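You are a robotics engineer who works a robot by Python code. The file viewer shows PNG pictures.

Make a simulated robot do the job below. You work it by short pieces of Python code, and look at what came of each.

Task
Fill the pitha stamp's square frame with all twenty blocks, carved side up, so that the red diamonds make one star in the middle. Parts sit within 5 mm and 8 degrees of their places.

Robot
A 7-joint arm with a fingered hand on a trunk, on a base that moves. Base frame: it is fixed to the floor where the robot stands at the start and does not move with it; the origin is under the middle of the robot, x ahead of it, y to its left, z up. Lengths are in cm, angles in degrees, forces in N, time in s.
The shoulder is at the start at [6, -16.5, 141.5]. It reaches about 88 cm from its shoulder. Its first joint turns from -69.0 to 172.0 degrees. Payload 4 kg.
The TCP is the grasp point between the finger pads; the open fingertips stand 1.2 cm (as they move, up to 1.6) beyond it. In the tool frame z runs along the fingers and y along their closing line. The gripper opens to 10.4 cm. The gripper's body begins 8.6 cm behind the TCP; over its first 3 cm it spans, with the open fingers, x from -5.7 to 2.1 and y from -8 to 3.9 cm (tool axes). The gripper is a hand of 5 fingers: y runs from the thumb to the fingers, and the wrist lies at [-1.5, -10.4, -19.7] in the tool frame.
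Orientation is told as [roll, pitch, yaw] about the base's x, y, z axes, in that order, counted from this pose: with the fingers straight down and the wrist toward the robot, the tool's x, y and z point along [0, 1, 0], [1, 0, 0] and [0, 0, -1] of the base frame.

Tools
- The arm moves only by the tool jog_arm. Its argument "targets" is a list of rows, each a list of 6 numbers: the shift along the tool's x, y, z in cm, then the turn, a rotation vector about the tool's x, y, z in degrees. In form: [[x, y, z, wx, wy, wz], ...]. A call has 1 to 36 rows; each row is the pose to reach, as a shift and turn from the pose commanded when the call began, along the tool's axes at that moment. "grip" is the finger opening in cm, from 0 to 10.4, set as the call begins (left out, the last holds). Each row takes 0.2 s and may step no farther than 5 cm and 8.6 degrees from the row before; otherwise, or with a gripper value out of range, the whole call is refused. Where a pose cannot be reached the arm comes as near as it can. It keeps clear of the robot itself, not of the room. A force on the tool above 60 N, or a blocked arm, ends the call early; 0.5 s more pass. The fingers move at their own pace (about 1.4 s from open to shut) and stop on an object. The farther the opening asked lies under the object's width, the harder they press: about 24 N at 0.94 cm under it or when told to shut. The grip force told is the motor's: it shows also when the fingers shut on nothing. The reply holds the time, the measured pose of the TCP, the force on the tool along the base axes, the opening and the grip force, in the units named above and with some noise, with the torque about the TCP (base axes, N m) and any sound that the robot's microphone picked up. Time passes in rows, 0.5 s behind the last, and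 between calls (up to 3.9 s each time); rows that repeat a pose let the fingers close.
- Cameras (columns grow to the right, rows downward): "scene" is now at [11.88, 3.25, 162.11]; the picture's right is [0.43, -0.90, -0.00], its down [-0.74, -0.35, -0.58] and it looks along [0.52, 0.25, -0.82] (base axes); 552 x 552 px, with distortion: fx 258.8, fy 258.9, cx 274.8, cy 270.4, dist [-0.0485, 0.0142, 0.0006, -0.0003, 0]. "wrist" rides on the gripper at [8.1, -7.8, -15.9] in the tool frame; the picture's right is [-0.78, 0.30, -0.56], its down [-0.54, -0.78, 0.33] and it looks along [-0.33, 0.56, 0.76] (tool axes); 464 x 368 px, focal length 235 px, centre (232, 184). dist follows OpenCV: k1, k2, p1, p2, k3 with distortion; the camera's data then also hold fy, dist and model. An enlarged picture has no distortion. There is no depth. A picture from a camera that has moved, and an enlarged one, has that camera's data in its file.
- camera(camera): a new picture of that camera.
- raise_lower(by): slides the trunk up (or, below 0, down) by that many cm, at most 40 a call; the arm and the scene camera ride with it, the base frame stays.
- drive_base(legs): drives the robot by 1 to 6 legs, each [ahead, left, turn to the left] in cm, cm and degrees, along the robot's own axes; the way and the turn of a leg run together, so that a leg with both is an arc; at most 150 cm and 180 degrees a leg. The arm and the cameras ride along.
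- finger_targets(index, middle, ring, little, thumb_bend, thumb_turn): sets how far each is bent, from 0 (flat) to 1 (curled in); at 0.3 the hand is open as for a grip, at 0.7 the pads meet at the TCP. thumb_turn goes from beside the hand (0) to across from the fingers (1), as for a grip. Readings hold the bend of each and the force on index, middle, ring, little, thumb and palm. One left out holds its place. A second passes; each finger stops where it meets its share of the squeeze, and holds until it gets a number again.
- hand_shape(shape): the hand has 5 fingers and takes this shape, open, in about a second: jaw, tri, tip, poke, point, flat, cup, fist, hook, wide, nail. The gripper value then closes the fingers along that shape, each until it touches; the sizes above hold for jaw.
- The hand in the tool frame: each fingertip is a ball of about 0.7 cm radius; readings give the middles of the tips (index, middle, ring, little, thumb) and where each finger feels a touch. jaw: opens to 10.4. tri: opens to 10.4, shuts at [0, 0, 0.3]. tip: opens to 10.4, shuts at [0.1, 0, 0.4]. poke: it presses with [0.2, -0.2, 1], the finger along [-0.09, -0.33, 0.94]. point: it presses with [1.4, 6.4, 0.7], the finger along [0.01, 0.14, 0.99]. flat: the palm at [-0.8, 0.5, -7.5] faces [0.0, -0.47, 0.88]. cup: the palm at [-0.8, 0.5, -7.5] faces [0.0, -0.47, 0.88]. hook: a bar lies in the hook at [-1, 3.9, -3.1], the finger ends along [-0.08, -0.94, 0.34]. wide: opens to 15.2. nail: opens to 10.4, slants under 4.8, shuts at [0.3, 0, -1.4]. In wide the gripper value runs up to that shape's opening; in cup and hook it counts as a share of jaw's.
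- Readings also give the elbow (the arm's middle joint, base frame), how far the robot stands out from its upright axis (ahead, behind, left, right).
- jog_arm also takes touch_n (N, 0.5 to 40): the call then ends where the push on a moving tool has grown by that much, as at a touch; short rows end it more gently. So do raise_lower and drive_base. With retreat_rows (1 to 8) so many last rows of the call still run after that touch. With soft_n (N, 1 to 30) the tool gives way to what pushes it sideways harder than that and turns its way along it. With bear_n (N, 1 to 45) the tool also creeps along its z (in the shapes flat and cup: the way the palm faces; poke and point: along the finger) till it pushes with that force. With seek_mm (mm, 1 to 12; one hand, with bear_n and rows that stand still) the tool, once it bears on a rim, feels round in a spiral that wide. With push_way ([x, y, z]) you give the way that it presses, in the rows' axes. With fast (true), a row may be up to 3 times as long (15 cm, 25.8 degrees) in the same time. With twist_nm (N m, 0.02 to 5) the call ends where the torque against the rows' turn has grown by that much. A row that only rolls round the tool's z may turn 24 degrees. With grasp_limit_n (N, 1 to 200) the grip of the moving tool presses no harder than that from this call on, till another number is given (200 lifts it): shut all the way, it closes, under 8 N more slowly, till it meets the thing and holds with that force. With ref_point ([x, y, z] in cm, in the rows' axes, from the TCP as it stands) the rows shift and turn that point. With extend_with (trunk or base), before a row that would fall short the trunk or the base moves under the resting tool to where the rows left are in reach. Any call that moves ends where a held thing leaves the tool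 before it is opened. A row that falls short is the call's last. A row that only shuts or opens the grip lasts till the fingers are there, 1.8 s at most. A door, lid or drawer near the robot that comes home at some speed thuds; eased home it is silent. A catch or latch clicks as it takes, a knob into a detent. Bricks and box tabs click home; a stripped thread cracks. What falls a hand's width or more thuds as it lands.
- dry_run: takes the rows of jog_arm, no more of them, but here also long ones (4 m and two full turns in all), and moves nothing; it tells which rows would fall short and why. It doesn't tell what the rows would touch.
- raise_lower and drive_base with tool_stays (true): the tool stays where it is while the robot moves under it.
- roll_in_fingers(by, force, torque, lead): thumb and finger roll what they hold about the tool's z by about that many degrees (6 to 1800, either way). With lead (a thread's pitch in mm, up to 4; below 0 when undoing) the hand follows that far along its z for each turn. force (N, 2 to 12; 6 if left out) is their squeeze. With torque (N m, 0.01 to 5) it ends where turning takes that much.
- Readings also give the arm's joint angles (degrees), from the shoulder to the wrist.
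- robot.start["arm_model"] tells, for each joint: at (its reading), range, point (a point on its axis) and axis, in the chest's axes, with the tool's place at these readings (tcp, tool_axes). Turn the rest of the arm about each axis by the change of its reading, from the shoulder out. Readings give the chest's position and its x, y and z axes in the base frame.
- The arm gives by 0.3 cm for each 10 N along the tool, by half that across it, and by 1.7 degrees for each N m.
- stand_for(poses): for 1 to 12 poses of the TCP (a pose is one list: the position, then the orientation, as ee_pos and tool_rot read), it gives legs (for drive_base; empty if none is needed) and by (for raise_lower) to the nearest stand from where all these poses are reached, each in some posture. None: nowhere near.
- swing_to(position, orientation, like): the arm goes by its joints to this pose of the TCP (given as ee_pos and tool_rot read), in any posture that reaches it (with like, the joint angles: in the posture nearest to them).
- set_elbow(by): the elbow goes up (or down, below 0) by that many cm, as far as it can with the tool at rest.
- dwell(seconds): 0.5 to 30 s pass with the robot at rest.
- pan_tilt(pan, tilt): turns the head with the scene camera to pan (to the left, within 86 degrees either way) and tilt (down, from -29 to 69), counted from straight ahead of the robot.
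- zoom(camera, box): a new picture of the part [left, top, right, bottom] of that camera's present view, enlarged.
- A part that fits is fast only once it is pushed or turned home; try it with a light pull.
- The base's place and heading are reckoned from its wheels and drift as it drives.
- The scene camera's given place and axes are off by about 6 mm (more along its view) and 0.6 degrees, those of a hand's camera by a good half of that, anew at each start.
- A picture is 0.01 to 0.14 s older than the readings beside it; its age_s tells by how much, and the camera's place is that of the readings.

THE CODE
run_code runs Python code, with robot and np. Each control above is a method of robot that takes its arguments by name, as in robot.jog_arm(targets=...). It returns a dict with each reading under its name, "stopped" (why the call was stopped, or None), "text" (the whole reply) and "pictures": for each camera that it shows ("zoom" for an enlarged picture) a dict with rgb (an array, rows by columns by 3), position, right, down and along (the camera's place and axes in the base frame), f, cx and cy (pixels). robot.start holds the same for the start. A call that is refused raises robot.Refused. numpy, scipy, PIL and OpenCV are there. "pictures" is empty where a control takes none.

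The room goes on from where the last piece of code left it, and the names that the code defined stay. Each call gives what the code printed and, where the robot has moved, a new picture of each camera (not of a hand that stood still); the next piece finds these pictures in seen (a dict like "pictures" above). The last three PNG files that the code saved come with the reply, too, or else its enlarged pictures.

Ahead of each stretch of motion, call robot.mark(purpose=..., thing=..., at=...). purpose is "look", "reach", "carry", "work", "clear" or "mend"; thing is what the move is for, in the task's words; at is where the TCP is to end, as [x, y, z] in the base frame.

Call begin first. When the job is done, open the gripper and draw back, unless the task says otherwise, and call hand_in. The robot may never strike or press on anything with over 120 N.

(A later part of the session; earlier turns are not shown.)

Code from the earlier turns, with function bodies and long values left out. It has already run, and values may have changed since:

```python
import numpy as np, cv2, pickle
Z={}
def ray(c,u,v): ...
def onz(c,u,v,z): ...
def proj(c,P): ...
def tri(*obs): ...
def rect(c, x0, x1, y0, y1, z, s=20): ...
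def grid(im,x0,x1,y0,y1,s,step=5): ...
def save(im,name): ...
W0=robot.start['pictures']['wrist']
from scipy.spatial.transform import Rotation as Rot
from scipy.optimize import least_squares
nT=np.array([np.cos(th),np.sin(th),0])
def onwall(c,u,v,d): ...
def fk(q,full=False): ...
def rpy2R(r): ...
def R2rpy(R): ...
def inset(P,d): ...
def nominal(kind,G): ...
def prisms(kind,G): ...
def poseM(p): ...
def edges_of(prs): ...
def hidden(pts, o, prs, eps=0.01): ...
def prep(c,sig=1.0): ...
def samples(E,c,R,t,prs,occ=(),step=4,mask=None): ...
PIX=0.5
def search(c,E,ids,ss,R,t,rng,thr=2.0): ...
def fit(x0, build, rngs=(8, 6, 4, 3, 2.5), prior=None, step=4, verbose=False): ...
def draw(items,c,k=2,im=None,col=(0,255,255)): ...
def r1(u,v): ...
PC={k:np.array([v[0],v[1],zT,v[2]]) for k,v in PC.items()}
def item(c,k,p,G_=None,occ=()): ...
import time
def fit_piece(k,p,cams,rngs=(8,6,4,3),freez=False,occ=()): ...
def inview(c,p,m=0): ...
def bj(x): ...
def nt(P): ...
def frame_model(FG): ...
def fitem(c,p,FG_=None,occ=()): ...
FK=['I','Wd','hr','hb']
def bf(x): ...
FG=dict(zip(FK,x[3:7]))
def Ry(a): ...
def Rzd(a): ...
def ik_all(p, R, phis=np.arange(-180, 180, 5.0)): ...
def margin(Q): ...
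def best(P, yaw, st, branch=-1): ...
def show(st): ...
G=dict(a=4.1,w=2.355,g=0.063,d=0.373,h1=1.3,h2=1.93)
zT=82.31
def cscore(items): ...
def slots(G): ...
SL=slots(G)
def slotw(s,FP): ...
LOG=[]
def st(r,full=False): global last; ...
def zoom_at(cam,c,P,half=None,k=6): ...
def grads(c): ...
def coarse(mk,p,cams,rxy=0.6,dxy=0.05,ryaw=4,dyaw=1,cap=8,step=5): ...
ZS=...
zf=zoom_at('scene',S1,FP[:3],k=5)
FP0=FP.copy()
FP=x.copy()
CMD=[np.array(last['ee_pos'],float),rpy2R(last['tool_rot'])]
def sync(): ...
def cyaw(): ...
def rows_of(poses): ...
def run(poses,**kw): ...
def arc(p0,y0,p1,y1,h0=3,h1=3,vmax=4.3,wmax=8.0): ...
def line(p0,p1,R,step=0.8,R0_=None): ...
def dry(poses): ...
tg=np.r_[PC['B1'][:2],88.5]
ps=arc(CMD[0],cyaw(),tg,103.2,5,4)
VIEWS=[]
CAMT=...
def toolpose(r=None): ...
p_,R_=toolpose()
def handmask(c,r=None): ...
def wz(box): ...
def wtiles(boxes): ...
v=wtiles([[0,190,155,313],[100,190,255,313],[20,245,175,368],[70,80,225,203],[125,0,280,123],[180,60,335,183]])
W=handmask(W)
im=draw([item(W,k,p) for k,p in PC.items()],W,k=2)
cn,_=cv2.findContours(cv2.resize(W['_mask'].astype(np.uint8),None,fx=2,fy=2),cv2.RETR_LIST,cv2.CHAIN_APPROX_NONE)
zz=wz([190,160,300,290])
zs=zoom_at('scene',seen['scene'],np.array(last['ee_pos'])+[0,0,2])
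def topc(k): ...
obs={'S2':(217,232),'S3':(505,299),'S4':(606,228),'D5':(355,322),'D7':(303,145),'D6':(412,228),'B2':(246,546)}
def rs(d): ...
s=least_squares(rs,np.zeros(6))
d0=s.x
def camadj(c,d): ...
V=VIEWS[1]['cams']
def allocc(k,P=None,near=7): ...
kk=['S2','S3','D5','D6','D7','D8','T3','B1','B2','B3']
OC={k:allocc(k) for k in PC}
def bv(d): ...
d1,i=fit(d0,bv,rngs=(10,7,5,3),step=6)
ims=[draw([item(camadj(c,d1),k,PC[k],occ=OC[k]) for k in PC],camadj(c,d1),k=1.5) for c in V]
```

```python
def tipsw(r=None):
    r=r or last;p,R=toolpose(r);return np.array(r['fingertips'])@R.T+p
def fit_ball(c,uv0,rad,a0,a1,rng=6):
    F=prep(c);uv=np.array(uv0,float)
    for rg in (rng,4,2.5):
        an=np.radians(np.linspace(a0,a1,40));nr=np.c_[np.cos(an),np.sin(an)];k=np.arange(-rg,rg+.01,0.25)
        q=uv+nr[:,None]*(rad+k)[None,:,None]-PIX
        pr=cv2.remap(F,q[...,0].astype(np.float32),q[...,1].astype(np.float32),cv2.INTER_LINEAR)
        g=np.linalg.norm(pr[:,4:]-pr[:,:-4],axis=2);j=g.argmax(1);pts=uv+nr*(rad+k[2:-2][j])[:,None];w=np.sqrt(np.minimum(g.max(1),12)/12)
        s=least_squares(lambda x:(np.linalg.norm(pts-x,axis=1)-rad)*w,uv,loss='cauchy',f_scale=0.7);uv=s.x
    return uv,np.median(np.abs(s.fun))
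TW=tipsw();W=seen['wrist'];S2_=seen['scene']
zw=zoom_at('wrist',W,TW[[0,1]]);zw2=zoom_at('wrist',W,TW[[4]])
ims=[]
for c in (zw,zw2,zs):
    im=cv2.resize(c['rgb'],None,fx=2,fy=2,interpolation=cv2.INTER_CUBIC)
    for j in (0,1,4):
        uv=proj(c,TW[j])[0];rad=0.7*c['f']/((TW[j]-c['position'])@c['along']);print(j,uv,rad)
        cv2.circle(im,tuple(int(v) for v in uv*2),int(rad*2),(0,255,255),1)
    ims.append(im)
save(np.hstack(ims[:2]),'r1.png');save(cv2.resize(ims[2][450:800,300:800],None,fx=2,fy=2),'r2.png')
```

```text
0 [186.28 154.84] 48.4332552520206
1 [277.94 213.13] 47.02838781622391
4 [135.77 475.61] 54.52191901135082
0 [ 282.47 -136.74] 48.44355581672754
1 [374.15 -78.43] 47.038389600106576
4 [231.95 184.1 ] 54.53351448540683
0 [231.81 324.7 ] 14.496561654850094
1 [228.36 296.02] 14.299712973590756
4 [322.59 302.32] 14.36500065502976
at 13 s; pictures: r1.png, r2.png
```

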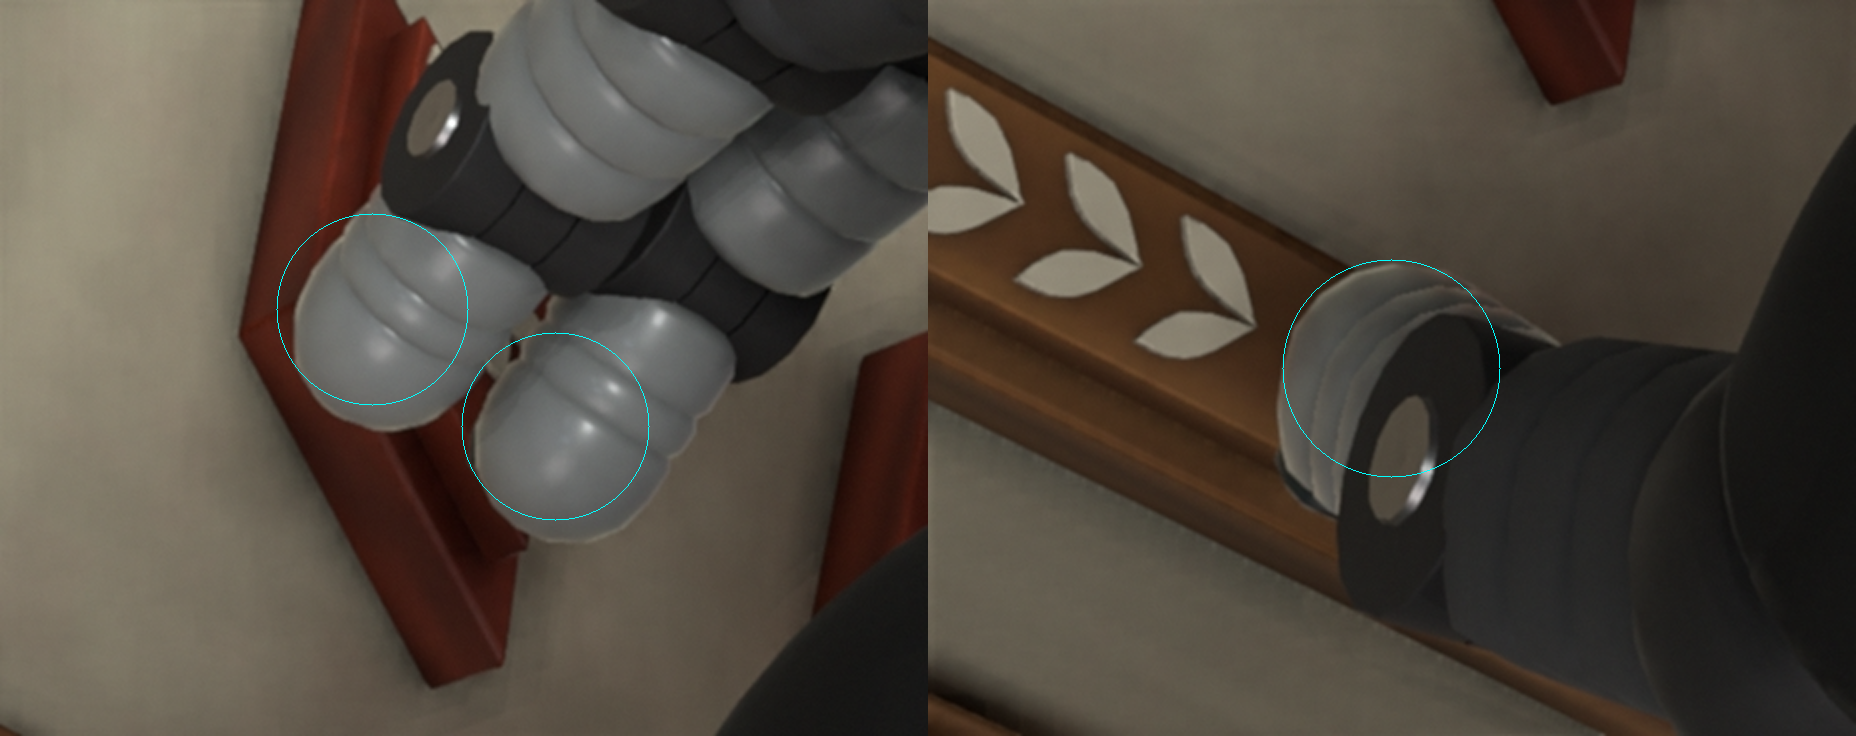

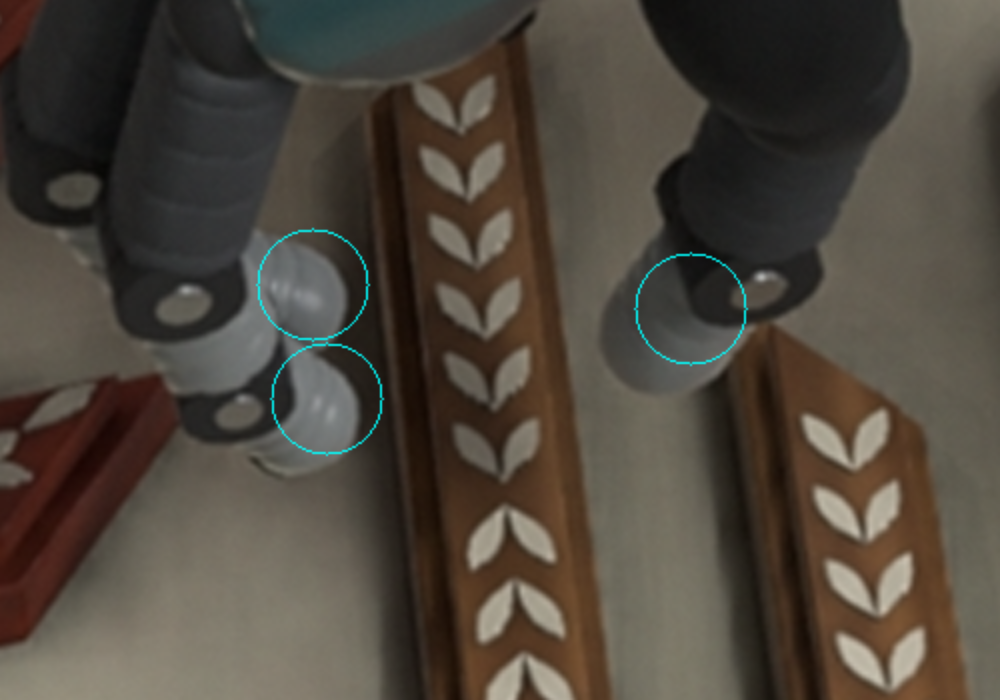

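```python
def camfix(c,d,e=None,od=None):
    # d: offset in camera's own frame; e: per-view world noise; od: odometry
    prep(c);grads(c);c2=dict(c);Rc=np.array([c['right'],c['down'],c['along']]).T
    p=c['position']+Rc@d[:3];Rc=Rc@cv2.Rodrigues(np.radians(d[3:6]))[0]
    if e is not None: p=p+e[:3];Rc=cv2.Rodrigues(np.radians(e[3:6]))[0]@Rc
    if od is not None:
        Ro=cv2.Rodrigues(np.radians([0,0,od[2]]))[0];p=Ro@p+[od[0],od[1],0];Rc=Ro@Rc
    c2['position']=p;c2['right'],c2['down'],c2['along']=Rc.T;return c2
GK=['a','w','g','d','h1','h2']
PAR=dict(dS=np.zeros(6),dW=np.zeros(6),od=np.zeros(3),G=np.array([G[k] for k in GK]),zT=np.array([zT]),FG=np.array([FG[k] for k in FK]),F=FP.copy())
for k in PC: PAR[k]=PC[k][[0,1,3]].copy()
VW={}
def addview(name,typ,cams,keys,stand=1):
    VW[name]=dict(typ=typ,cams=cams,keys=keys,stand=stand);PAR['e'+name]=np.zeros(6)
def vcam(P,name,c):
    v=VW[name];return camfix(c,P['d'+v['typ']],P['e'+name],P['od'] if v['stand']==0 else None)
def Gof(P): return dict(zip(GK,P['G']))
def ppose(P,k): return P['F'] if k=='F' else np.r_[P[k][:2],P['zT'][0],P[k][2]]
def model(P,k):
    if k=='F': return frame_model(dict(zip(FK,P['FG'])))
    prs=prisms(k[0],Gof(P));return prs,edges_of(prs)
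def occs(P,k,keys):
    if k=='F': return []
    return [(prisms(j[0],Gof(P)),)+poseM(ppose(P,j)) for j in keys if j not in(k,'F') and np.linalg.norm(P[j][:2]-P[k][:2])<(10 if 'B' not in j[0]+k[0] else 16)]
def corr(P,name,rng,dloc=None,step=6,only=None):
    out=[];v=VW[name]
    for k in (only or v['keys']):
        prs,E=model(P,k);R,t=poseM(ppose(P,k));oc=occs(P,k,v.get('present',list(PC)))
        for c in v['cams']:
            c2=vcam(P,name,c)
            if dloc is not None: c2=camadj(c2,dloc)
            ids,ss=samples(E,c2,R,t,prs,oc,step)
            if len(ids)<8: continue
            tg,nr,w=search(c2,E,ids,ss,R,t,rng);m=w>0
            if m.sum()>5: out.append((name,c,k,ids[m],ss[m],tg[m],nr[m],np.sqrt(w[m])))
    return out
def ores(P,o):
    name,c,k,ids,ss,tg,nr,w=o;prs,E=model(P,k);R,t=poseM(ppose(P,k))
    uv=proj(vcam(P,name,c),(E[ids,0]*(1-ss[:,None])+E[ids,1]*ss[:,None])@R.T+t)
    return ((uv-tg)*nr).sum(1)*w
def odeps(o):
    name,c,k=o[:3];v=VW[name];d=['d'+v['typ'],'e'+name,k]+(['od'] if v['stand']==0 else [])
    return d+(['FG'] if k=='F' else ['G','zT'])
PTS=[]  # (view, cam, world point, uv, sigma px)
def sig(k):
    if k=='dS': return np.r_[0.4,0.4,0.6,0.4,0.4,0.4]
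    if k=='dW': return np.r_[0.2,0.2,0.3,0.25,0.25,0.25]
    if k=='od': return np.r_[1,1,0.5]
    if k[0]=='e': return np.r_[0.04,0.04,0.04,0.04,0.04,0.04]
def BA(P,OBS,iters=5,fs=1.0,wt=0.3):
    keys=list(P);off=np.cumsum([0]+[len(P[k]) for k in keys]);O=dict(zip(keys,off));N=off[-1]
    for it in range(iters):
        H=np.eye(N)*1e-4;b=np.zeros(N);allr=[]
        def acc(f,deps,rob):
            r=f(P);idx=[];J=[]
            for k in deps:
                for j in range(len(P[k])):
                    P[k][j]+=1e-3;J.append((f(P)-r)/1e-3);P[k][j]-=1e-3;idx.append(O[k]+j)
            J=np.array(J).T;w=wt**2/(1+(r/fs)**2) if rob else np.ones(len(r))
            H[np.ix_(idx,idx)]+=J.T@(J*w[:,None]);b[idx]+=J.T@(r*w);return r
        for o in OBS: allr.append(acc(lambda P:ores(P,o),odeps(o),True))
        pr=[acc(lambda P:(proj(vcam(P,n,c),X)[0]-uv)/s,['d'+VW[n]['typ'],'e'+n],False)*s for n,c,X,uv,s in PTS]
        for k in keys:
            s=sig(k)
            if s is not None:
                i=np.arange(O[k],O[k]+len(s));H[i,i]+=1/s**2;b[i]+=P[k]/s**2
        for f,deps in EXTRA: acc(f,deps,False)
        dx=-np.linalg.solve(H,b)
        for k in keys: P[k]+=dx[O[k]:O[k]+len(P[k])]
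    a=np.abs(np.concatenate(allr));C=np.sqrt(np.diag(np.linalg.inv(H)))
    print('n',len(a),'med %.2f inl %.2f'%(np.median(a),(a<1).mean()),'pts',np.round(pr,1).tolist())
    return {k:C[O[k]:O[k]+len(P[k])] for k in keys}
EXTRA=[]
allk=list(PC)
addview('s1','S',ZS+[zf],allk+['F'])
addview('s0','S',[Z['a'],Z['b'],Z['f']],allk+['F'],0)
addview('w0','W',[Z['w4'],Z['w5'],Z['w6'],Z['w1'],Z['w2']],['S1','S2','D5','D6','D7','B1','B2','B3','B4'],0)
addview('w1','W',VIEWS[0]['cams'],['T1','T2','T4','S4','D3'])
addview('w2','W',V,['S2','D5','D6','D7','D8','T2','T3','T4','B1','B2','B3'])
addview('s2','S',[zs],['D5','B2','B3'])
for j,a0,a1 in((0,50,200),(1,20,200)):
    uv=proj(zw,TW[j])[0]+[7,12];rad=0.7*zw['f']/((TW[j]-zw['position'])@zw['along']);uv,e=fit_ball(zw,uv,rad,a0,a1);print(uv,e);PTS.append(('w2',zw,TW[j],uv,3.))
for j,a0,a1,dd,rr in((0,-40,70,[-5,3],.7),(1,-50,60,[-5,3],.7),(4,60,210,[-7,5],.8)):
    uv=proj(zs,TW[j])[0]+dd;rad=rr*zs['f']/((TW[j]-zs['position'])@zs['along']);uv,e=fit_ball(zs,uv,rad,a0,a1,4);print(uv-proj(zs,TW[j])[0],e);PTS.append(('s2',zs,TW[j],uv,1.5))
# local alignment of each view to the present model, to get correspondences
def local(name,d0,rngs=(10,7,5,3),keys=None):
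    v=VW[name];P=PAR;its=[]
    for k in (keys or v['keys']):
        prs,E=model(P,k);R,t=poseM(ppose(P,k));oc=occs(P,k,v.get('present',list(PC)))
        for j,c in enumerate(v['cams']):
            if len(samples(E,camadj(vcam(P,name,c),d0),R,t,prs,oc,6)[0])>8: its.append((j,prs,R,t,oc,E))
    C0=[vcam(P,name,c) for c in v['cams']]
    def b(d):
        C=[camadj(c,d) for c in C0];return [(C[i[0]],)+i[1:] for i in its]
    d,i=fit(d0,b,rngs=rngs,step=6,prior=lambda d:d[3:]*2);print(name,d,i['n'],round(i['med'],2),round(i['inl'],2));return d
def coarse_view(name,k,rxy=2.5):
    v=VW[name];C=[vcam(PAR,name,c) for c in v['cams']];p=ppose(PAR,k)
    q,s=coarse(lambda c,p:item(c,k,p),p,C,rxy=rxy,dxy=0.06,ryaw=0);return np.r_[p[:2]-q[:2],0,0,0,0]
DL={'s1':np.zeros(6),'w2':d1}
for n,k in (('s0','D5'),('w0','S2'),('w1','T4'),('s2','D5')):
    d=coarse_view(n,k);print(d);DL[n]=local(n,d,keys=[j for j in VW[n]['keys'] if j!='F'])
```

```text
[194.4  167.38] 0.20217760794698236
[283.66 224.33] 0.5063960126339957
[-6.52  3.94] 0.2527712945753686
[-5.92  4.49] 0.19071530939511216
[-6.16  5.62] 0.2012749398962832
[0.04 0.28 0.   0.   0.   0.  ]
s0 [-0.39  1.2  -0.91 -0.15 -0.41 -0.38] 2632 0.47 0.73
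[0.7  0.52 0.   0.   0.   0.  ]
w0 [ 0.28  0.64  0.38  0.08  0.08 -0.5 ] 2704 0.6 0.73
[ 2.5  -0.02  0.    0.    0.    0.  ]
w1 [ 0.56 -0.07  1.14  0.04  0.18 -0.15] 406 0.47 0.76
[-0.02 -0.02  0.    0.    0.    0.  ]
s2 [-0.59 -0.19 -0.27  0.11 -0.46  0.08] 670 0.37 0.79
at 13 s; pictures: none, as the robot has not moved
```

```python
t0=time.time()
OBS=[]
for n in VW: OBS+=corr(PAR,n,4,DL[n],only=[k for k in VW[n]['keys'] if k!='F'])
Pt=dict(PAR);Pt['F']=FP.copy();OBS+=corr(Pt,'s1',3,only=['F'])
Pt['F']=FP0.copy();OBS+=corr(Pt,'s0',3,only=['F'])
EXTRA=[(lambda P:np.array([(P['F'][2]-P['FG'][3]-(P['zT'][0]-0.3))/0.3]),['F','FG','zT'])]
sd=BA(PAR,OBS,3,fs=50);sd=BA(PAR,OBS,3,fs=2)
def rep():
    for k in ['dS','dW','od','G','zT','FG','F']+[k for k in PAR if k[0]=='e']: print(k,np.array2string(PAR[k],precision=3),np.array2string(sd[k],precision=3))
rep()
for rg in (4,3):
    OBS=sum([corr(PAR,n,rg) for n in VW],[]);sd=BA(PAR,OBS,3)
rep();print(time.time()-t0)
for n in VW:
    a=np.abs(np.concatenate([ores(PAR,o) for o in OBS if o[0]==n]));print(n,len(a),np.median(a).round(2),(a<1).mean().round(2))
def vdraw(n,j,k=1.5):
    c=vcam(PAR,n,VW[n]['cams'][j]);its=[]
    for kk in VW[n]['keys']:
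        prs,E=model(PAR,kk);R,t=poseM(ppose(PAR,kk));its.append((c,prs,R,t,occs(PAR,kk,VW[n].get('present',list(PC))),E))
    return draw(its,c,k=k)
save(np.vstack([np.hstack([vdraw('w2',0),vdraw('w2',3)]),np.hstack([vdraw('w0',0),vdraw('w1',0)])]),'r1.png')
```

```text
n 15564 med 0.49 inl 0.75 pts [[-1.2, -0.6], [1.6, 1.0], [0.2, 0.5], [-0.1, -0.1], [-0.2, -0.3]]
n 15564 med 0.45 inl 0.76 pts [[-1.1, -0.7], [1.6, 0.9], [0.2, 0.6], [-0.1, -0.0], [-0.3, -0.2]]
dS [-0.028 -0.38  -0.237 -0.112  0.246 -0.578] [0.113 0.102 0.142 0.07  0.087 0.085]
dW [-0.124 -0.221  0.181 -0.179  0.005 -0.224] [0.047 0.059 0.087 0.067 0.052 0.079]
od [-0.054 -0.046 -0.248] [0.081 0.085 0.047]
G [4.207 2.424 0.064 0.378 1.365 2.025] [0.011 0.009 0.004 0.003 0.008 0.009]
zT [80.506] [0.067]
FG [9.626 1.695 1.095 0.997] [0.021 0.016 0.038 0.061]
F [63.043 -0.515 81.082 15.249] [0.103 0.082 0.106 0.119]
es1 [ 0.012 -0.002  0.006 -0.003 -0.001  0.027] [0.036 0.035 0.035 0.03  0.03  0.033]
es0 [-0.006  0.004 -0.007 -0.     0.001 -0.024] [0.038 0.038 0.036 0.033 0.032 0.035]
ew0 [ 0.006 -0.004 -0.015 -0.011 -0.002  0.026] [0.038 0.038 0.034 0.037 0.034 0.036]
ew1 [-0.005  0.007 -0.004  0.007  0.007  0.005] [0.039 0.039 0.037 0.039 0.034 0.037]
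ew2 [-0.002  0.001  0.017 -0.004 -0.005 -0.029] [0.038 0.037 0.031 0.034 0.038 0.035]
es2 [-0.005 -0.003  0.004 -0.002  0.     0.001] [0.037 0.036 0.038 0.033 0.031 0.035]
n 15585 med 0.43 inl 0.77 pts [[-0.9, -0.8], [1.7, 0.7], [0.2, 0.7], [-0.1, 0.1], [-0.3, -0.1]]
n 15315 med 0.40 inl 0.81 pts [[-0.9, -0.9], [1.7, 0.6], [0.3, 0.7], [-0.1, 0.1], [-0.3, -0.0]]
dS [-0.155 -0.364 -0.279 -0.094  0.336 -0.596] [0.116 0.106 0.145 0.073 0.089 0.086]
dW [-0.125 -0.211  0.157 -0.176  0.017 -0.203] [0.047 0.059 0.087 0.068 0.055 0.08 ]
od [-0.053 -0.046 -0.242] [0.082 0.087 0.048]
G [4.201 2.417 0.062 0.371 1.38  2.022] [0.011 0.01  0.004 0.003 0.009 0.01 ]
zT [80.53] [0.068]
FG [9.617 1.693 1.096 0.977] [0.021 0.016 0.038 0.06 ]
F [62.962 -0.524 81.244 15.258] [0.103 0.084 0.104 0.12 ]
es1 [ 0.006  0.004  0.007 -0.009 -0.008  0.016] [0.036 0.035 0.036 0.03  0.03  0.033]
es0 [-0.002  0.002 -0.005  0.005  0.009 -0.015] [0.038 0.038 0.036 0.033 0.033 0.035]
ew0 [ 0.002 -0.002 -0.01  -0.013  0.001  0.015] [0.038 0.038 0.034 0.037 0.034 0.036]
ew1 [-0.003  0.003 -0.005  0.002  0.008  0.003] [0.039 0.039 0.037 0.039 0.034 0.037]
ew2 [-0.006  0.004  0.012  0.001  0.003 -0.017] [0.038 0.037 0.031 0.035 0.038 0.035]
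es2 [-0.003 -0.004  0.001 -0.005  0.001  0.002] [0.037 0.036 0.038 0.033 0.032 0.035]
36.16704726219177
s1 4920 0.37 0.83
s0 3284 0.33 0.82
w0 2709 0.49 0.77
w1 409 0.48 0.75
w2 3337 0.42 0.82
s2 656 0.39 0.8
at 13 s; pictures: r1.png
```

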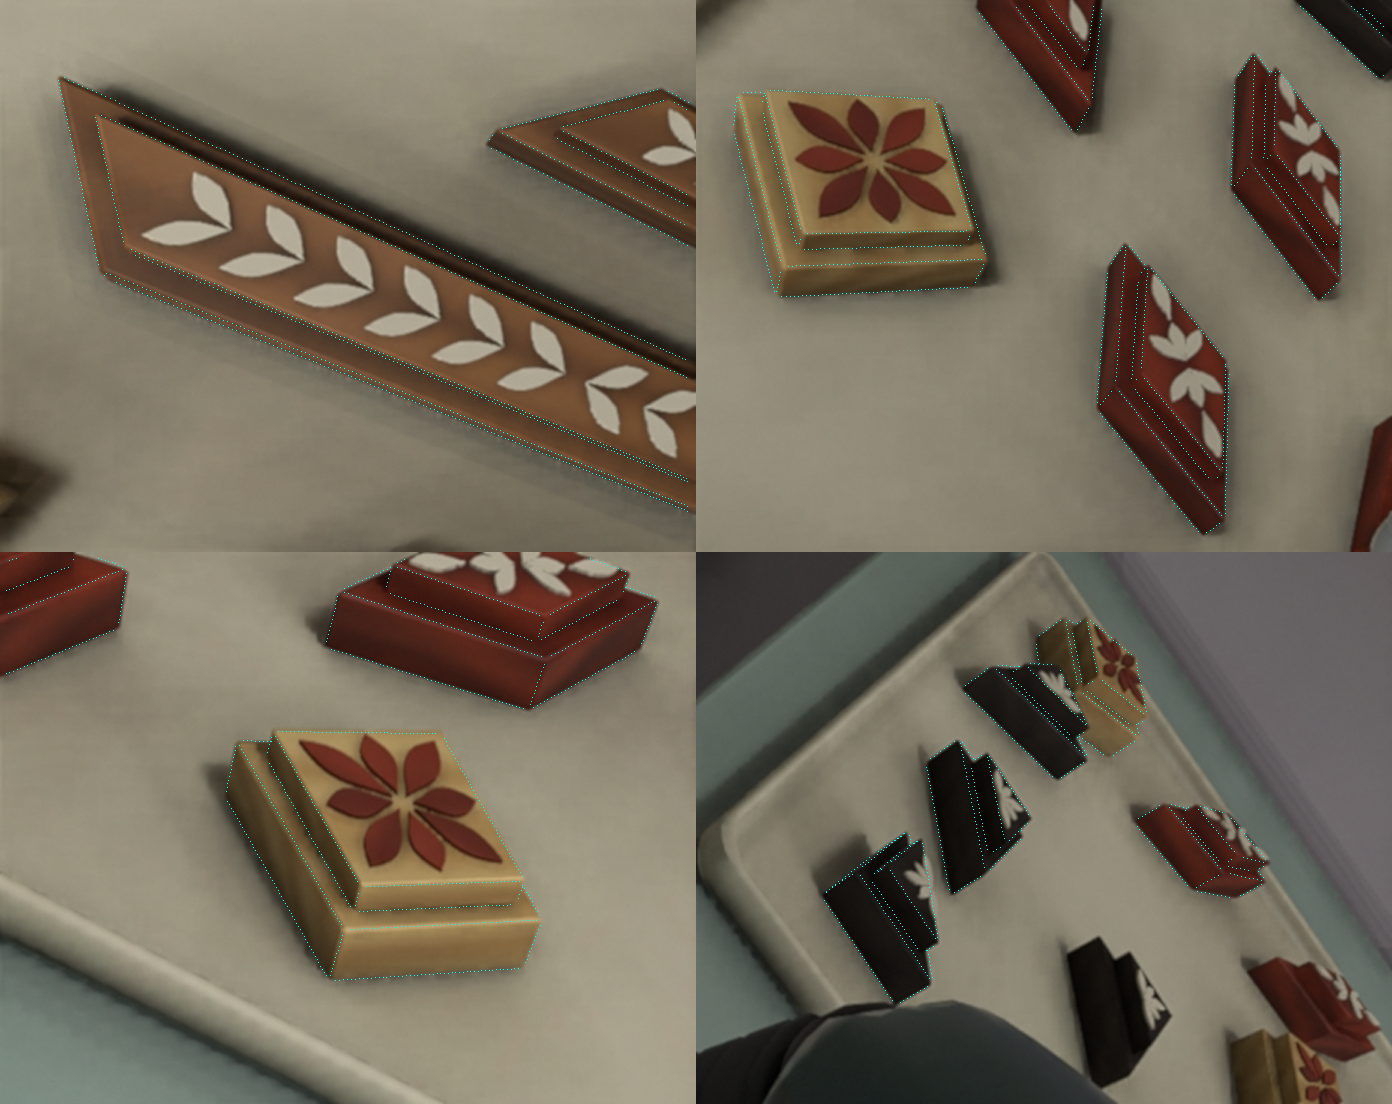

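```python
def adopt():
    global G,zT,FG,FP,SL
    G=Gof(PAR);zT=float(PAR['zT'][0]);FG=dict(zip(FK,PAR['FG']));FP=PAR['F'].copy();SL=slots(G)
    for k in PC: PC[k]=ppose(PAR,k)
adopt()
print(last['pictures'].keys())
for k in PC: print(k,PC[k],sd[k].round(2))
HE=[]
def addHE(r,c):
    p,R=toolpose(r);Rc=np.array([c['right'],c['down'],c['along']]).T;HE.append(np.r_[R.T@(c['position']-p),Rot.from_matrix(R.T@Rc).as_rotvec(degrees=True)])
addHE(robot.start,W0);addHE(last,seen['wrist']);addHE(LOG[2],VIEWS[0]['cams'][0]);addHE(LOG[3],VIEWS[0]['cams'][0])
print(np.array(HE).round(3))
print(seen['wrist']['position'],last['pictures'].get('wrist',{}).get('position'))
```

```text
dict_keys([])
S1 [53.09 25.42 80.53  5.35] [0.06 0.05 0.45]
S2 [48.79 42.58 80.53 57.31] [0.04 0.03 0.3 ]
S3 [61.99 54.4  80.53 43.61] [0.04 0.04 0.66]
S4 [65.65 72.56 80.53 49.84] [0.06 0.07 0.95]
D1 [ 71.57  48.09  80.53 -50.57] [0.05 0.06 0.68]
D2 [ 69.59  56.25  80.53 -51.21] [0.05 0.06 0.58]
D3 [ 67.64  64.42  80.53 -40.97] [0.06 0.06 0.62]
D4 [ 63.98  46.27  80.53 -43.29] [0.05 0.05 0.6 ]
D5 [ 56.39  44.43  80.53 -30.55] [0.04 0.03 0.23]
D6 [ 54.43  52.6   80.53 -30.92] [0.04 0.04 0.27]
D7 [ 46.83  50.59  80.53 -31.41] [0.04 0.03 0.21]
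D8 [ 44.88  58.95  80.53 -47.78] [0.05 0.04 0.39]
T1 [59.23 72.38 80.53 37.33] [0.06 0.07 0.92]
T2 [ 50.49  68.94  80.53 -35.35] [0.05 0.05 0.58]
T3 [ 52.45  60.78  80.53 -36.86] [0.04 0.04 0.53]
T4 [ 42.6   67.65  80.53 143.66] [0.06 0.05 0.47]
B1 [ 64.79  39.04  80.53 103.56] [0.04 0.04 0.12]
B2 [ 60.02  33.16  80.53 -76.49] [0.05 0.04 0.11]
B3 [ 66.96  30.11  80.53 103.56] [0.05 0.05 0.12]
B4 [ 71.49  26.32  80.53 103.17] [0.07 0.06 0.16]
[[  8.21  -7.74 -15.83 -38.65  38.41 143.72]
 [  8.23  -7.83 -15.85 -38.79  38.44 143.51]
 [  8.16  -7.89 -15.85 -38.58  38.49 143.65]
 [  8.16  -7.88 -15.85 -38.58  38.49 143.65]]
[ 57.13  29.79 104.27] None
at 13 s; pictures: none, as the robot has not moved
```

```python
def goto_rel(Pt,Rt):
    # commanded pose that should bring the measured pose to (Pt,Rt)
    p,R=toolpose();return CMD[0]+(np.array(Pt)-p),Rt@R.T@CMD[1]
def descend(p1,R1,step=1.5,hv=1.2):
    # finish the sideways part hv above the goal, then go straight down
    p0,R0_=CMD;dz=p0[2]-p1[2];n=max(2,int(np.ceil(dz/step))+1);rv=Rot.from_matrix(R0_.T@R1).as_rotvec();out=[]
    for i in range(1,n+1):
        u=1-(1-i/n)**1.5;z=p0[2]-dz*u;s=min(1,(p0[2]-z)/max(dz-hv,1e-3)) if dz>hv+0.2 else 1
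        out.append((np.r_[p0[:2]+(p1[:2]-p0[:2])*s,z],R0_@Rot.from_rotvec(rv*s).as_matrix()))
    return out
Pt=np.r_[PC['B1'][:2],zT+2.47];robot.mark(purpose='reach',thing='border strip',at=Pt.tolist())
p1,R1=goto_rel(Pt,rpy2R([0,0,PC['B1'][3]]))
run(descend(p1,R1,hv=2.0));print(last['fingertips'],tipsw()[[0,1,4]])
```

```text
t14.0 stop: None pos [64.71, 38.91, 83.06] rot [-0.2, 0.2, 103.6] F [-0.1, 0.0, -0.9] gap 2.93 grip 0.1 ff [0.1, 0.0, 0.0, 0.1, 0.0, 0.0]
[[0.92, 2.19, 0.41], [-0.82, 2.22, 0.42], [-2.57, -0.74, -5.49], [-3.71, -0.81, -6.2], [0.03, -2.32, 0.32]] [[63.3  40.82 82.64]
 [64.99 41.26 82.64]
 [65.23 36.65 82.75]]
at 14 s; pictures: scene, wrist
```

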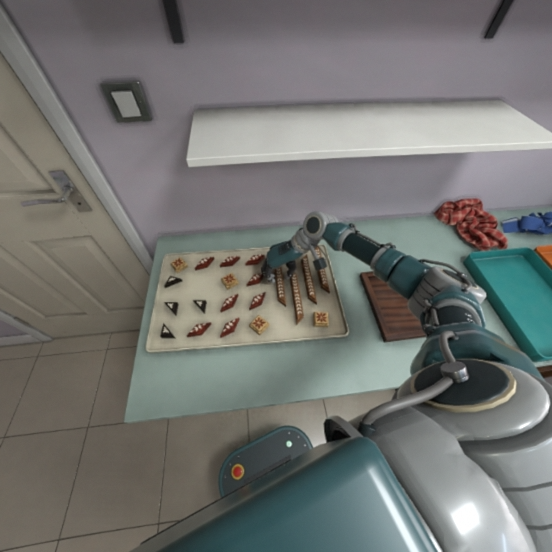

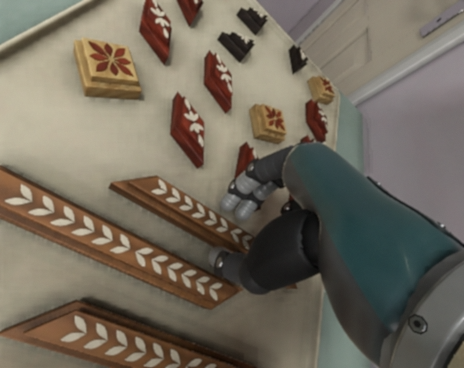

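```python
W=seen['wrist'];addHE(last,W);print(HE[-1])
v=wtiles([[0,150,155,273],[100,160,255,283],[0,245,155,368],[60,20,215,143],[130,0,285,123]])
addview('w3','W',v,['S2','D5','D6','B1','B2','B3','T3','S3'])
zs3=zoom_at('scene',seen['scene'],np.array(last['ee_pos'])+[0,0,1])
addview('s3','S',[zs3],['D5','B2','B3'])
OBS+=corr(PAR,'w3',6)+corr(PAR,'s3',4);sd=BA(PAR,OBS,3)
OBS=[o for o in OBS if o[0] not in('w3','s3')]+corr(PAR,'w3',3)+corr(PAR,'s3',3);sd=BA(PAR,OBS,2);rep();adopt();print(PC['B1'])
zz=wz([185,180,300,290]);c=vcam(PAR,'w3',zz)
im=draw([item(c,'B1',PC['B1'])],c,k=2);TW=tipsw()
for j in (0,1,4):
    uv=proj(c,TW[j])[0];rad=0.7*c['f']/((TW[j]-c['position'])@c['along']);cv2.circle(im,tuple(int(v) for v in uv*2),int(rad*2),(0,255,255),1)
save(im,'r1.png');save(cv2.resize(zs3['rgb'][150:400,150:400],None,fx=4,fy=4,interpolation=cv2.INTER_CUBIC),'r2.png')
```

```text
[  8.14  -7.77 -15.78 -38.6   38.55 143.57]
n 18624 med 0.41 inl 0.79 pts [[-0.8, -0.9], [1.7, 0.7], [0.3, 0.7], [-0.1, 0.1], [-0.2, -0.0]]
n 18554 med 0.39 inl 0.81 pts [[-0.8, -0.9], [1.8, 0.7], [0.2, 0.7], [-0.1, 0.1], [-0.2, -0.0]]
dS [-0.127 -0.369 -0.267 -0.096  0.32  -0.617] [0.111 0.102 0.141 0.071 0.085 0.082]
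dW [-0.119 -0.213  0.159 -0.191  0.017 -0.207] [0.04  0.052 0.082 0.063 0.05  0.077]
od [-0.03  -0.057 -0.226] [0.078 0.082 0.045]
G [4.201 2.416 0.061 0.373 1.374 2.021] [0.011 0.009 0.004 0.002 0.008 0.009]
zT [80.535] [0.066]
FG [9.614 1.692 1.095 0.976] [0.021 0.016 0.038 0.06 ]
F [62.986 -0.515 81.248 15.292] [0.101 0.082 0.102 0.116]
es1 [ 0.007  0.006  0.007 -0.008 -0.007  0.021] [0.035 0.034 0.035 0.029 0.029 0.031]
es0 [-0.004  0.002 -0.007  0.008  0.013 -0.023] [0.037 0.038 0.036 0.032 0.032 0.035]
ew0 [ 0.004 -0.002 -0.008 -0.016 -0.001  0.023] [0.037 0.038 0.033 0.037 0.034 0.035]
ew1 [-0.004  0.004 -0.004  0.002  0.007  0.006] [0.039 0.038 0.036 0.039 0.033 0.037]
ew2 [-0.009 -0.     0.009  0.007  0.005  0.009] [0.029 0.028 0.026 0.032 0.037 0.03 ]
es2 [-0.003 -0.002  0.001 -0.004  0.002  0.005] [0.036 0.035 0.038 0.032 0.03  0.035]
ew3 [ 0.004  0.003  0.001 -0.011  0.    -0.037] [0.029 0.028 0.026 0.033 0.037 0.03 ]
es3 [ 0.002 -0.005  0.003 -0.006 -0.004 -0.001] [0.036 0.035 0.038 0.032 0.03  0.035]
[ 64.79  39.04  80.54 103.6 ]
at 14 s; pictures: r1.png, r2.png
```

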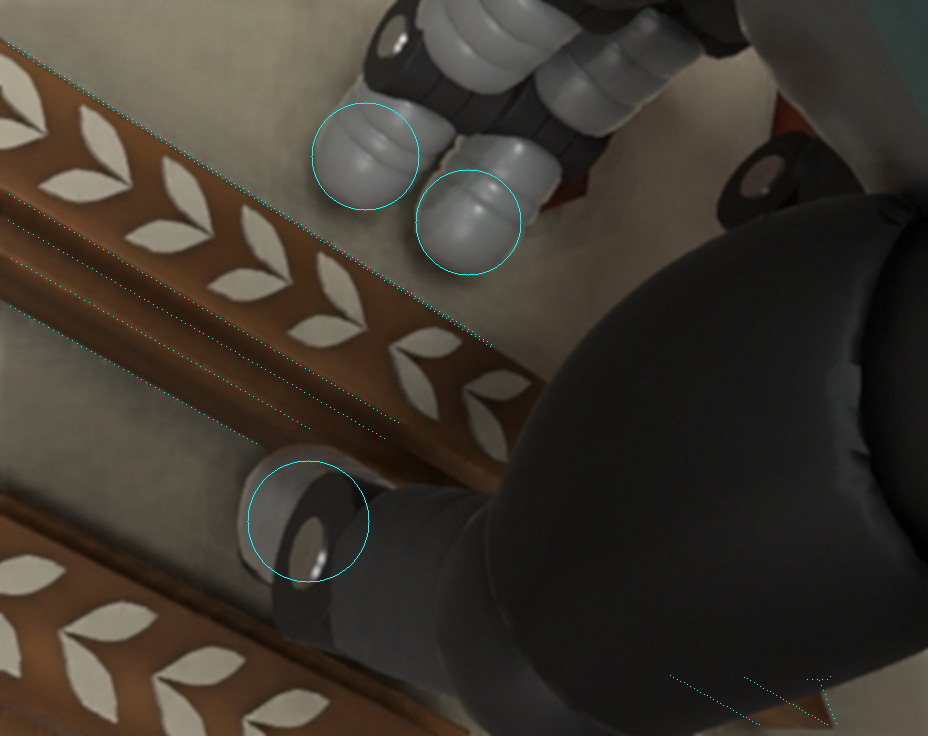

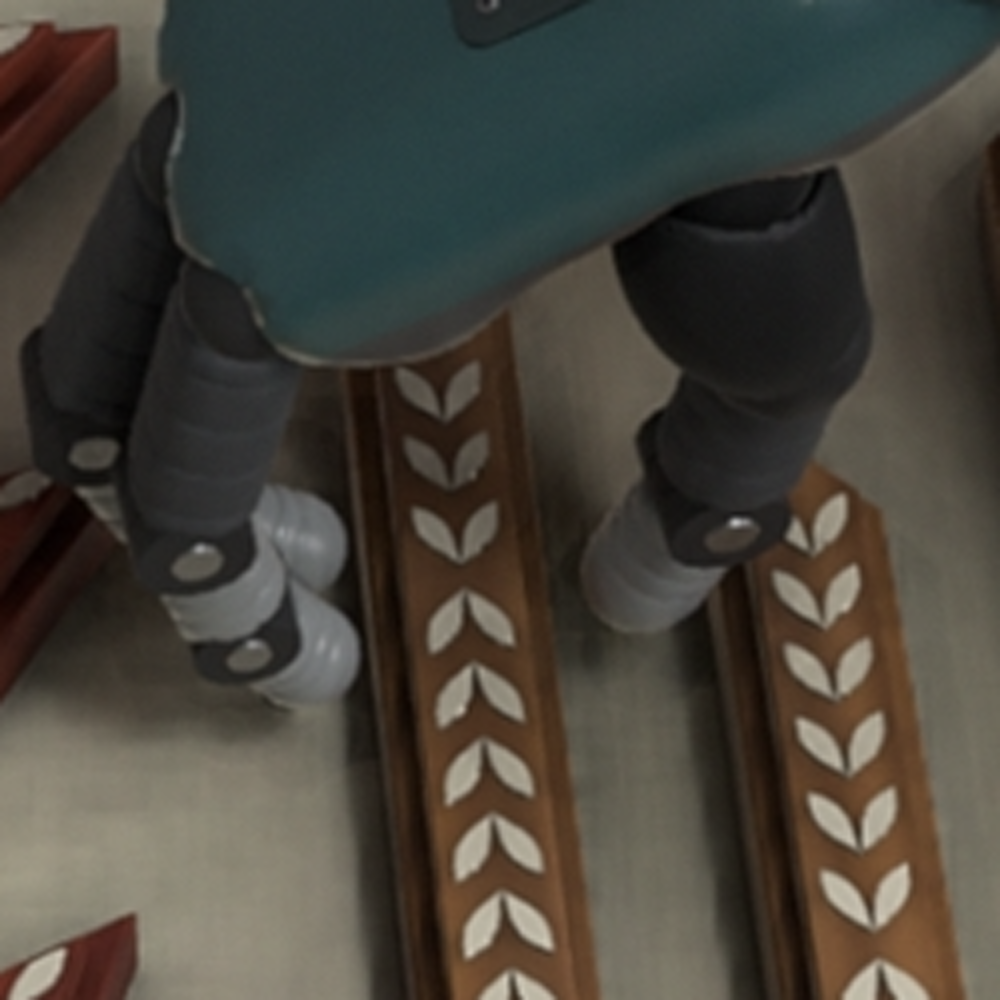

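```python
robot.mark(purpose='reach',thing='border strip',at=[64.8,39.05,82.97])
R1=rpy2R([0,0,103.7]);p1=CMD[0]+[0.03,0.1,-0.1]
run([(p1,R1)]*5,grip=0,grasp_limit_n=7);print(last['text'])
```

```text
t15.4 stop: None pos [64.76, 39.03, 83.0] rot [0.3, 0.1, 103.6] F [0.1, 0.3, 2.4] gap 1.1 grip 7.1 ff [2.3, 5.0, 0.1, 0.0, 6.7, 0.1]
time: 15.4
ee_pos: [64.76, 39.03, 83.0]
tool_rot: [0.3, 0.1, 103.6]
contact_force: [0.1, 0.3, 2.4]
mean force: [0.17, -0.24, 1.1]
ft_torque: [0.07, -0.02, 0.0]
finger_gap: 1.1
grip_force: 7.1
shape: tri
bend: [0.65, 0.64, 0.97, 0.98, 0.66, 1.0]
finger forces: [2.3, 5.0, 0.1, 0.0, 6.7, 0.1]
fingertips: [[0.93, 1.33, 0.37], [-0.91, 1.41, 0.4], [-2.55, -0.74, -5.79], [-3.68, -0.83, -6.41], [0.03, -1.32, 0.35]]
touch: [[0.87, 0.75, 0.44], [-0.68, 1.17, 0.98], -, -, [0.03, -0.81, 0.45]]
joint angles: [32.8, 48.3, -43.0, 75.9, 91.2, -62.1, -66.7]
elbow: [46.22, 7.32, 109.14]
joints allow a turn about the tool's z of: [270.0, -120.0]
trunk travel left (down, up): [-78.0, 13.0]
robot x, y, heading: [6.68, 30.38, 32.9]
stands out: [59.6, 24.0, 24.0, 49.0]
chest position: [7.55, 30.5, 128.42]
chest axes: [[0.839, 0.5441, -0.0018], [-0.5441, 0.839, 0.0032], [0.0033, -0.0017, 1.0]]
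head pan, tilt: [-24.9, 54.0]
at 15 s; pictures: scene, wrist
```

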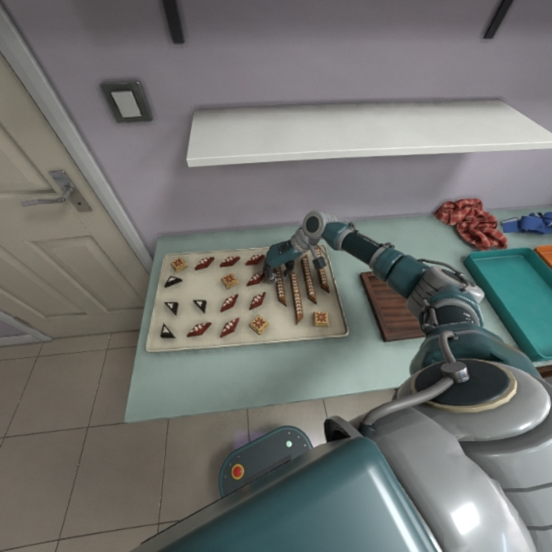

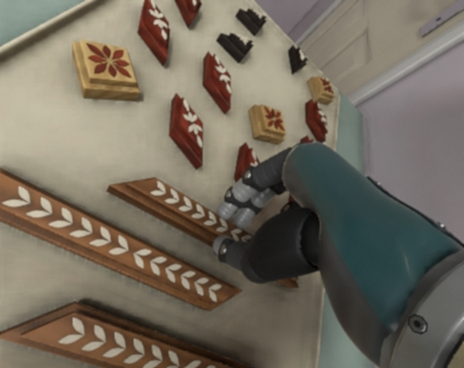

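```python
addHE(last,seen['wrist'])
def camtool(c):
    # tool pose as told by the wrist camera's data (less noisy than the readings)
    h=np.mean(HE,0);Rc=np.array([c['right'],c['down'],c['along']]).T;R=Rc@Rot.from_rotvec(h[3:],degrees=True).as_matrix().T
    u,_,vt=np.linalg.svd(R);R=u@vt
    return c['position']-R@h[:3],R
def inhand_from(pw,c):
    p,R=camtool(c);Rp,tp=poseM(pw);return R.T@Rp,R.T@(tp-p)
HELD=dict(k='B1');HELD['R'],HELD['t']=inhand_from(PC['B1'],seen['wrist']);print(HELD,camtool(seen['wrist'])[0],R2rpy(camtool(seen['wrist'])[1]))
def tool_for(pw,yaw_only=True):
    # level tool pose that puts the held piece at pose pw
    Rp,tp=poseM(pw);R=Rp@HELD['R'].T
    if yaw_only: R=rpy2R([0,0,R2rpy(R)[2]])
    return tp-R@HELD['t'],R
def unwrap(y,ref): return (y-ref+180)%360-180+ref
def carry(pw,yawref,lift=2.4,h0=3,h1=3,go=True):
    p1,R1=tool_for(pw);y1=unwrap(R2rpy(R1)[2],yawref);p0=CMD[0].copy();y0=unwrap(cyaw(),YAW[0])
    ps=line(p0,p0+[0,0,lift],rpy2R([0,0,y0]),0.8)+arc(p0+[0,0,lift],y0,p1,y1,h0,h1)
    r=robot.dry_run(targets=rows_of(ps));print(len(ps),'rows',r['text'].split('\n')[0],p1,y1)
    if go and 'every row' in r['text']:
        robot.mark(purpose='carry',thing=NAME[HELD['k'][0]],at=p1.tolist());run(ps);YAW[0]=y1;addHE(last,seen_w())
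def seen_w(): return robot.camera(camera='wrist')['pictures']['wrist']
NAME=dict(B='border strip',S='square block',T='triangle block',D='red diamond')
YAW=[103.7]
pw=slotw('Bn',FP);pw[2]+=2.1;pw[:2]+=0.1*nT[:2]
carry(pw,15);print(last['text'])
```

```text
{'k': 'B1', 'R': array([[ 0.  ,  1.  ,  0.01],
       [ 1.  , -0.  , -0.  ],
       [-0.  ,  0.01, -1.  ]]), 't': array([0.03, 0.05, 2.39])} [64.84 39.01 82.93] [  0.31   0.07 103.55]
21 rows every row is in reach [54.96 -2.74 85.74] 15.24302551263915
t20.6 stop: None pos [54.94, -2.67, 85.8] rot [0.0, 0.0, 15.5] F [-0.4, -1.0, -0.3] gap 1.16 grip 6.7 ff [2.6, 4.6, 0.0, 0.1, 7.5, 0.1]
time: 20.6
ee_pos: [54.94, -2.67, 85.8]
tool_rot: [0.0, 0.0, 15.5]
contact_force: [-0.4, -1.0, -0.3]
ft_torque: [0.03, 0.0, 0.01]
finger_gap: 1.16
grip_force: 6.7
shape: tri
bend: [0.65, 0.65, 1.0, 1.0, 0.66, 1.0]
finger forces: [2.6, 4.6, 0.0, 0.1, 7.5, 0.1]
fingertips: [[0.85, 1.32, 0.34], [-0.91, 1.41, 0.4], [-2.5, -0.41, -6.65], [-3.66, -0.64, -7.0], [0.03, -1.32, 0.35]]
touch: [[0.98, 0.74, 0.38], [-0.56, 1.04, 1.05], -, -, [0.02, -0.8, 0.43]]
joint angles: [54.5, 111.5, -117.4, 107.2, 130.0, 11.3, -34.9]
elbow: [30.77, -11.9, 133.82]
joints allow a turn about the tool's z of: [20.0, 0.0]
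trunk travel left (down, up): [-78.0, 13.0]
robot x, y, heading: [6.68, 30.38, 32.9]
stands out: [27.0, 24.0, 24.0, 60.7]
chest position: [7.39, 30.28, 128.41]
chest axes: [[0.839, 0.5441, -0.0001], [-0.5441, 0.839, 0.0044], [0.0025, -0.0037, 1.0]]
head pan, tilt: [-24.9, 54.0]
at 21 s; pictures: scene, wrist
```

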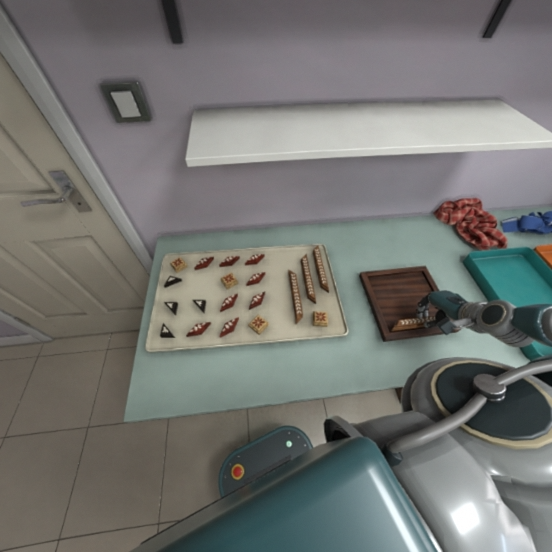

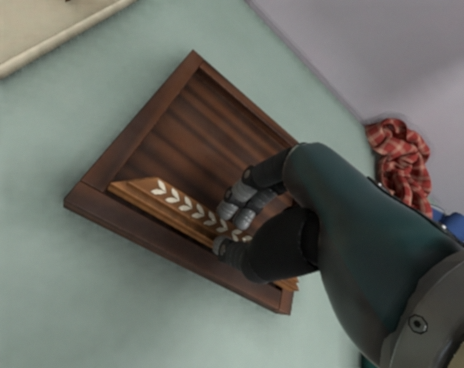

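```python
W=seen['wrist']
def held_world(c):
    p,R=camtool(c);return R@HELD['R'],R@HELD['t']+p
v=wtiles([[55,135,210,258],[175,205,330,328],[125,40,280,163],[140,150,295,273]])
hocc=[(prisms('B',G),)+held_world(W)]
def wcam(c): return camfix(c,PAR['dW'])
def scam(c): return camfix(c,PAR['dS'])
C=[wcam(c) for c in v]
q,s=coarse(lambda c,p:fitem(c,p,occ=hocc),FP,C,rxy=0.5,dxy=0.03,ryaw=0.6,dyaw=0.2,step=8)
x,i=fit(q,lambda x:[fitem(c,x,occ=hocc) for c in C],rngs=(6,4,3),step=6);print(FP,q,x,i['inl'])
def fit_held(C,R0_,t0_,kind,rngs=(6,4,3),occ=(),sp=(0.3,0.3,0.1,2,2,2)):
    prs=prisms(kind,G);E=edges_of(prs);cz=np.array([0,0,G['h2']])
    def pose(d):
        R=cv2.Rodrigues(np.radians(d[3:6]))[0]@R0_;return R,t0_+R0_@cz+d[:3]-R@cz
    d,i=fit(np.zeros(6),lambda d:[(c,prs)+pose(d)+(occ,E) for c in C],rngs=rngs,step=4,prior=lambda d:d/np.array(sp))
    return pose(d),d,i
Rh,th_=held_world(W);(Rh2,th2),d,i=fit_held(C,Rh,th_,'B');print(d,i['n'],i['inl'],th2,Rot.from_matrix(Rh2).as_euler('xyz',degrees=True))
ims=[draw([fitem(c,x,occ=hocc),(c,prisms('B',G),Rh2,th2,())],c,k=1.5) for c in C]
save(np.vstack([np.hstack(ims[:2]),np.hstack(ims[2:4])]),'r1.png')
zs4=zoom_at('scene',seen['scene'],FP[:3],k=5);c=scam(zs4)
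save(draw([fitem(c,x,occ=hocc),(c,prisms('B',G),Rh2,th2,())],c),'r2.png')
```

```text
[62.99 -0.52 81.25 15.29] [62.79 -0.6  81.25 15.09] [62.84 -0.56 81.14 15.18] 0.7863636363636364
[-0.13  0.03 -0.   -1.08  2.25 -0.51] 933 0.7470525187566989 [54.67 -2.67 83.3 ] [-0.59  2.36 14.98]
at 21 s; pictures: r1.png, r2.png
```

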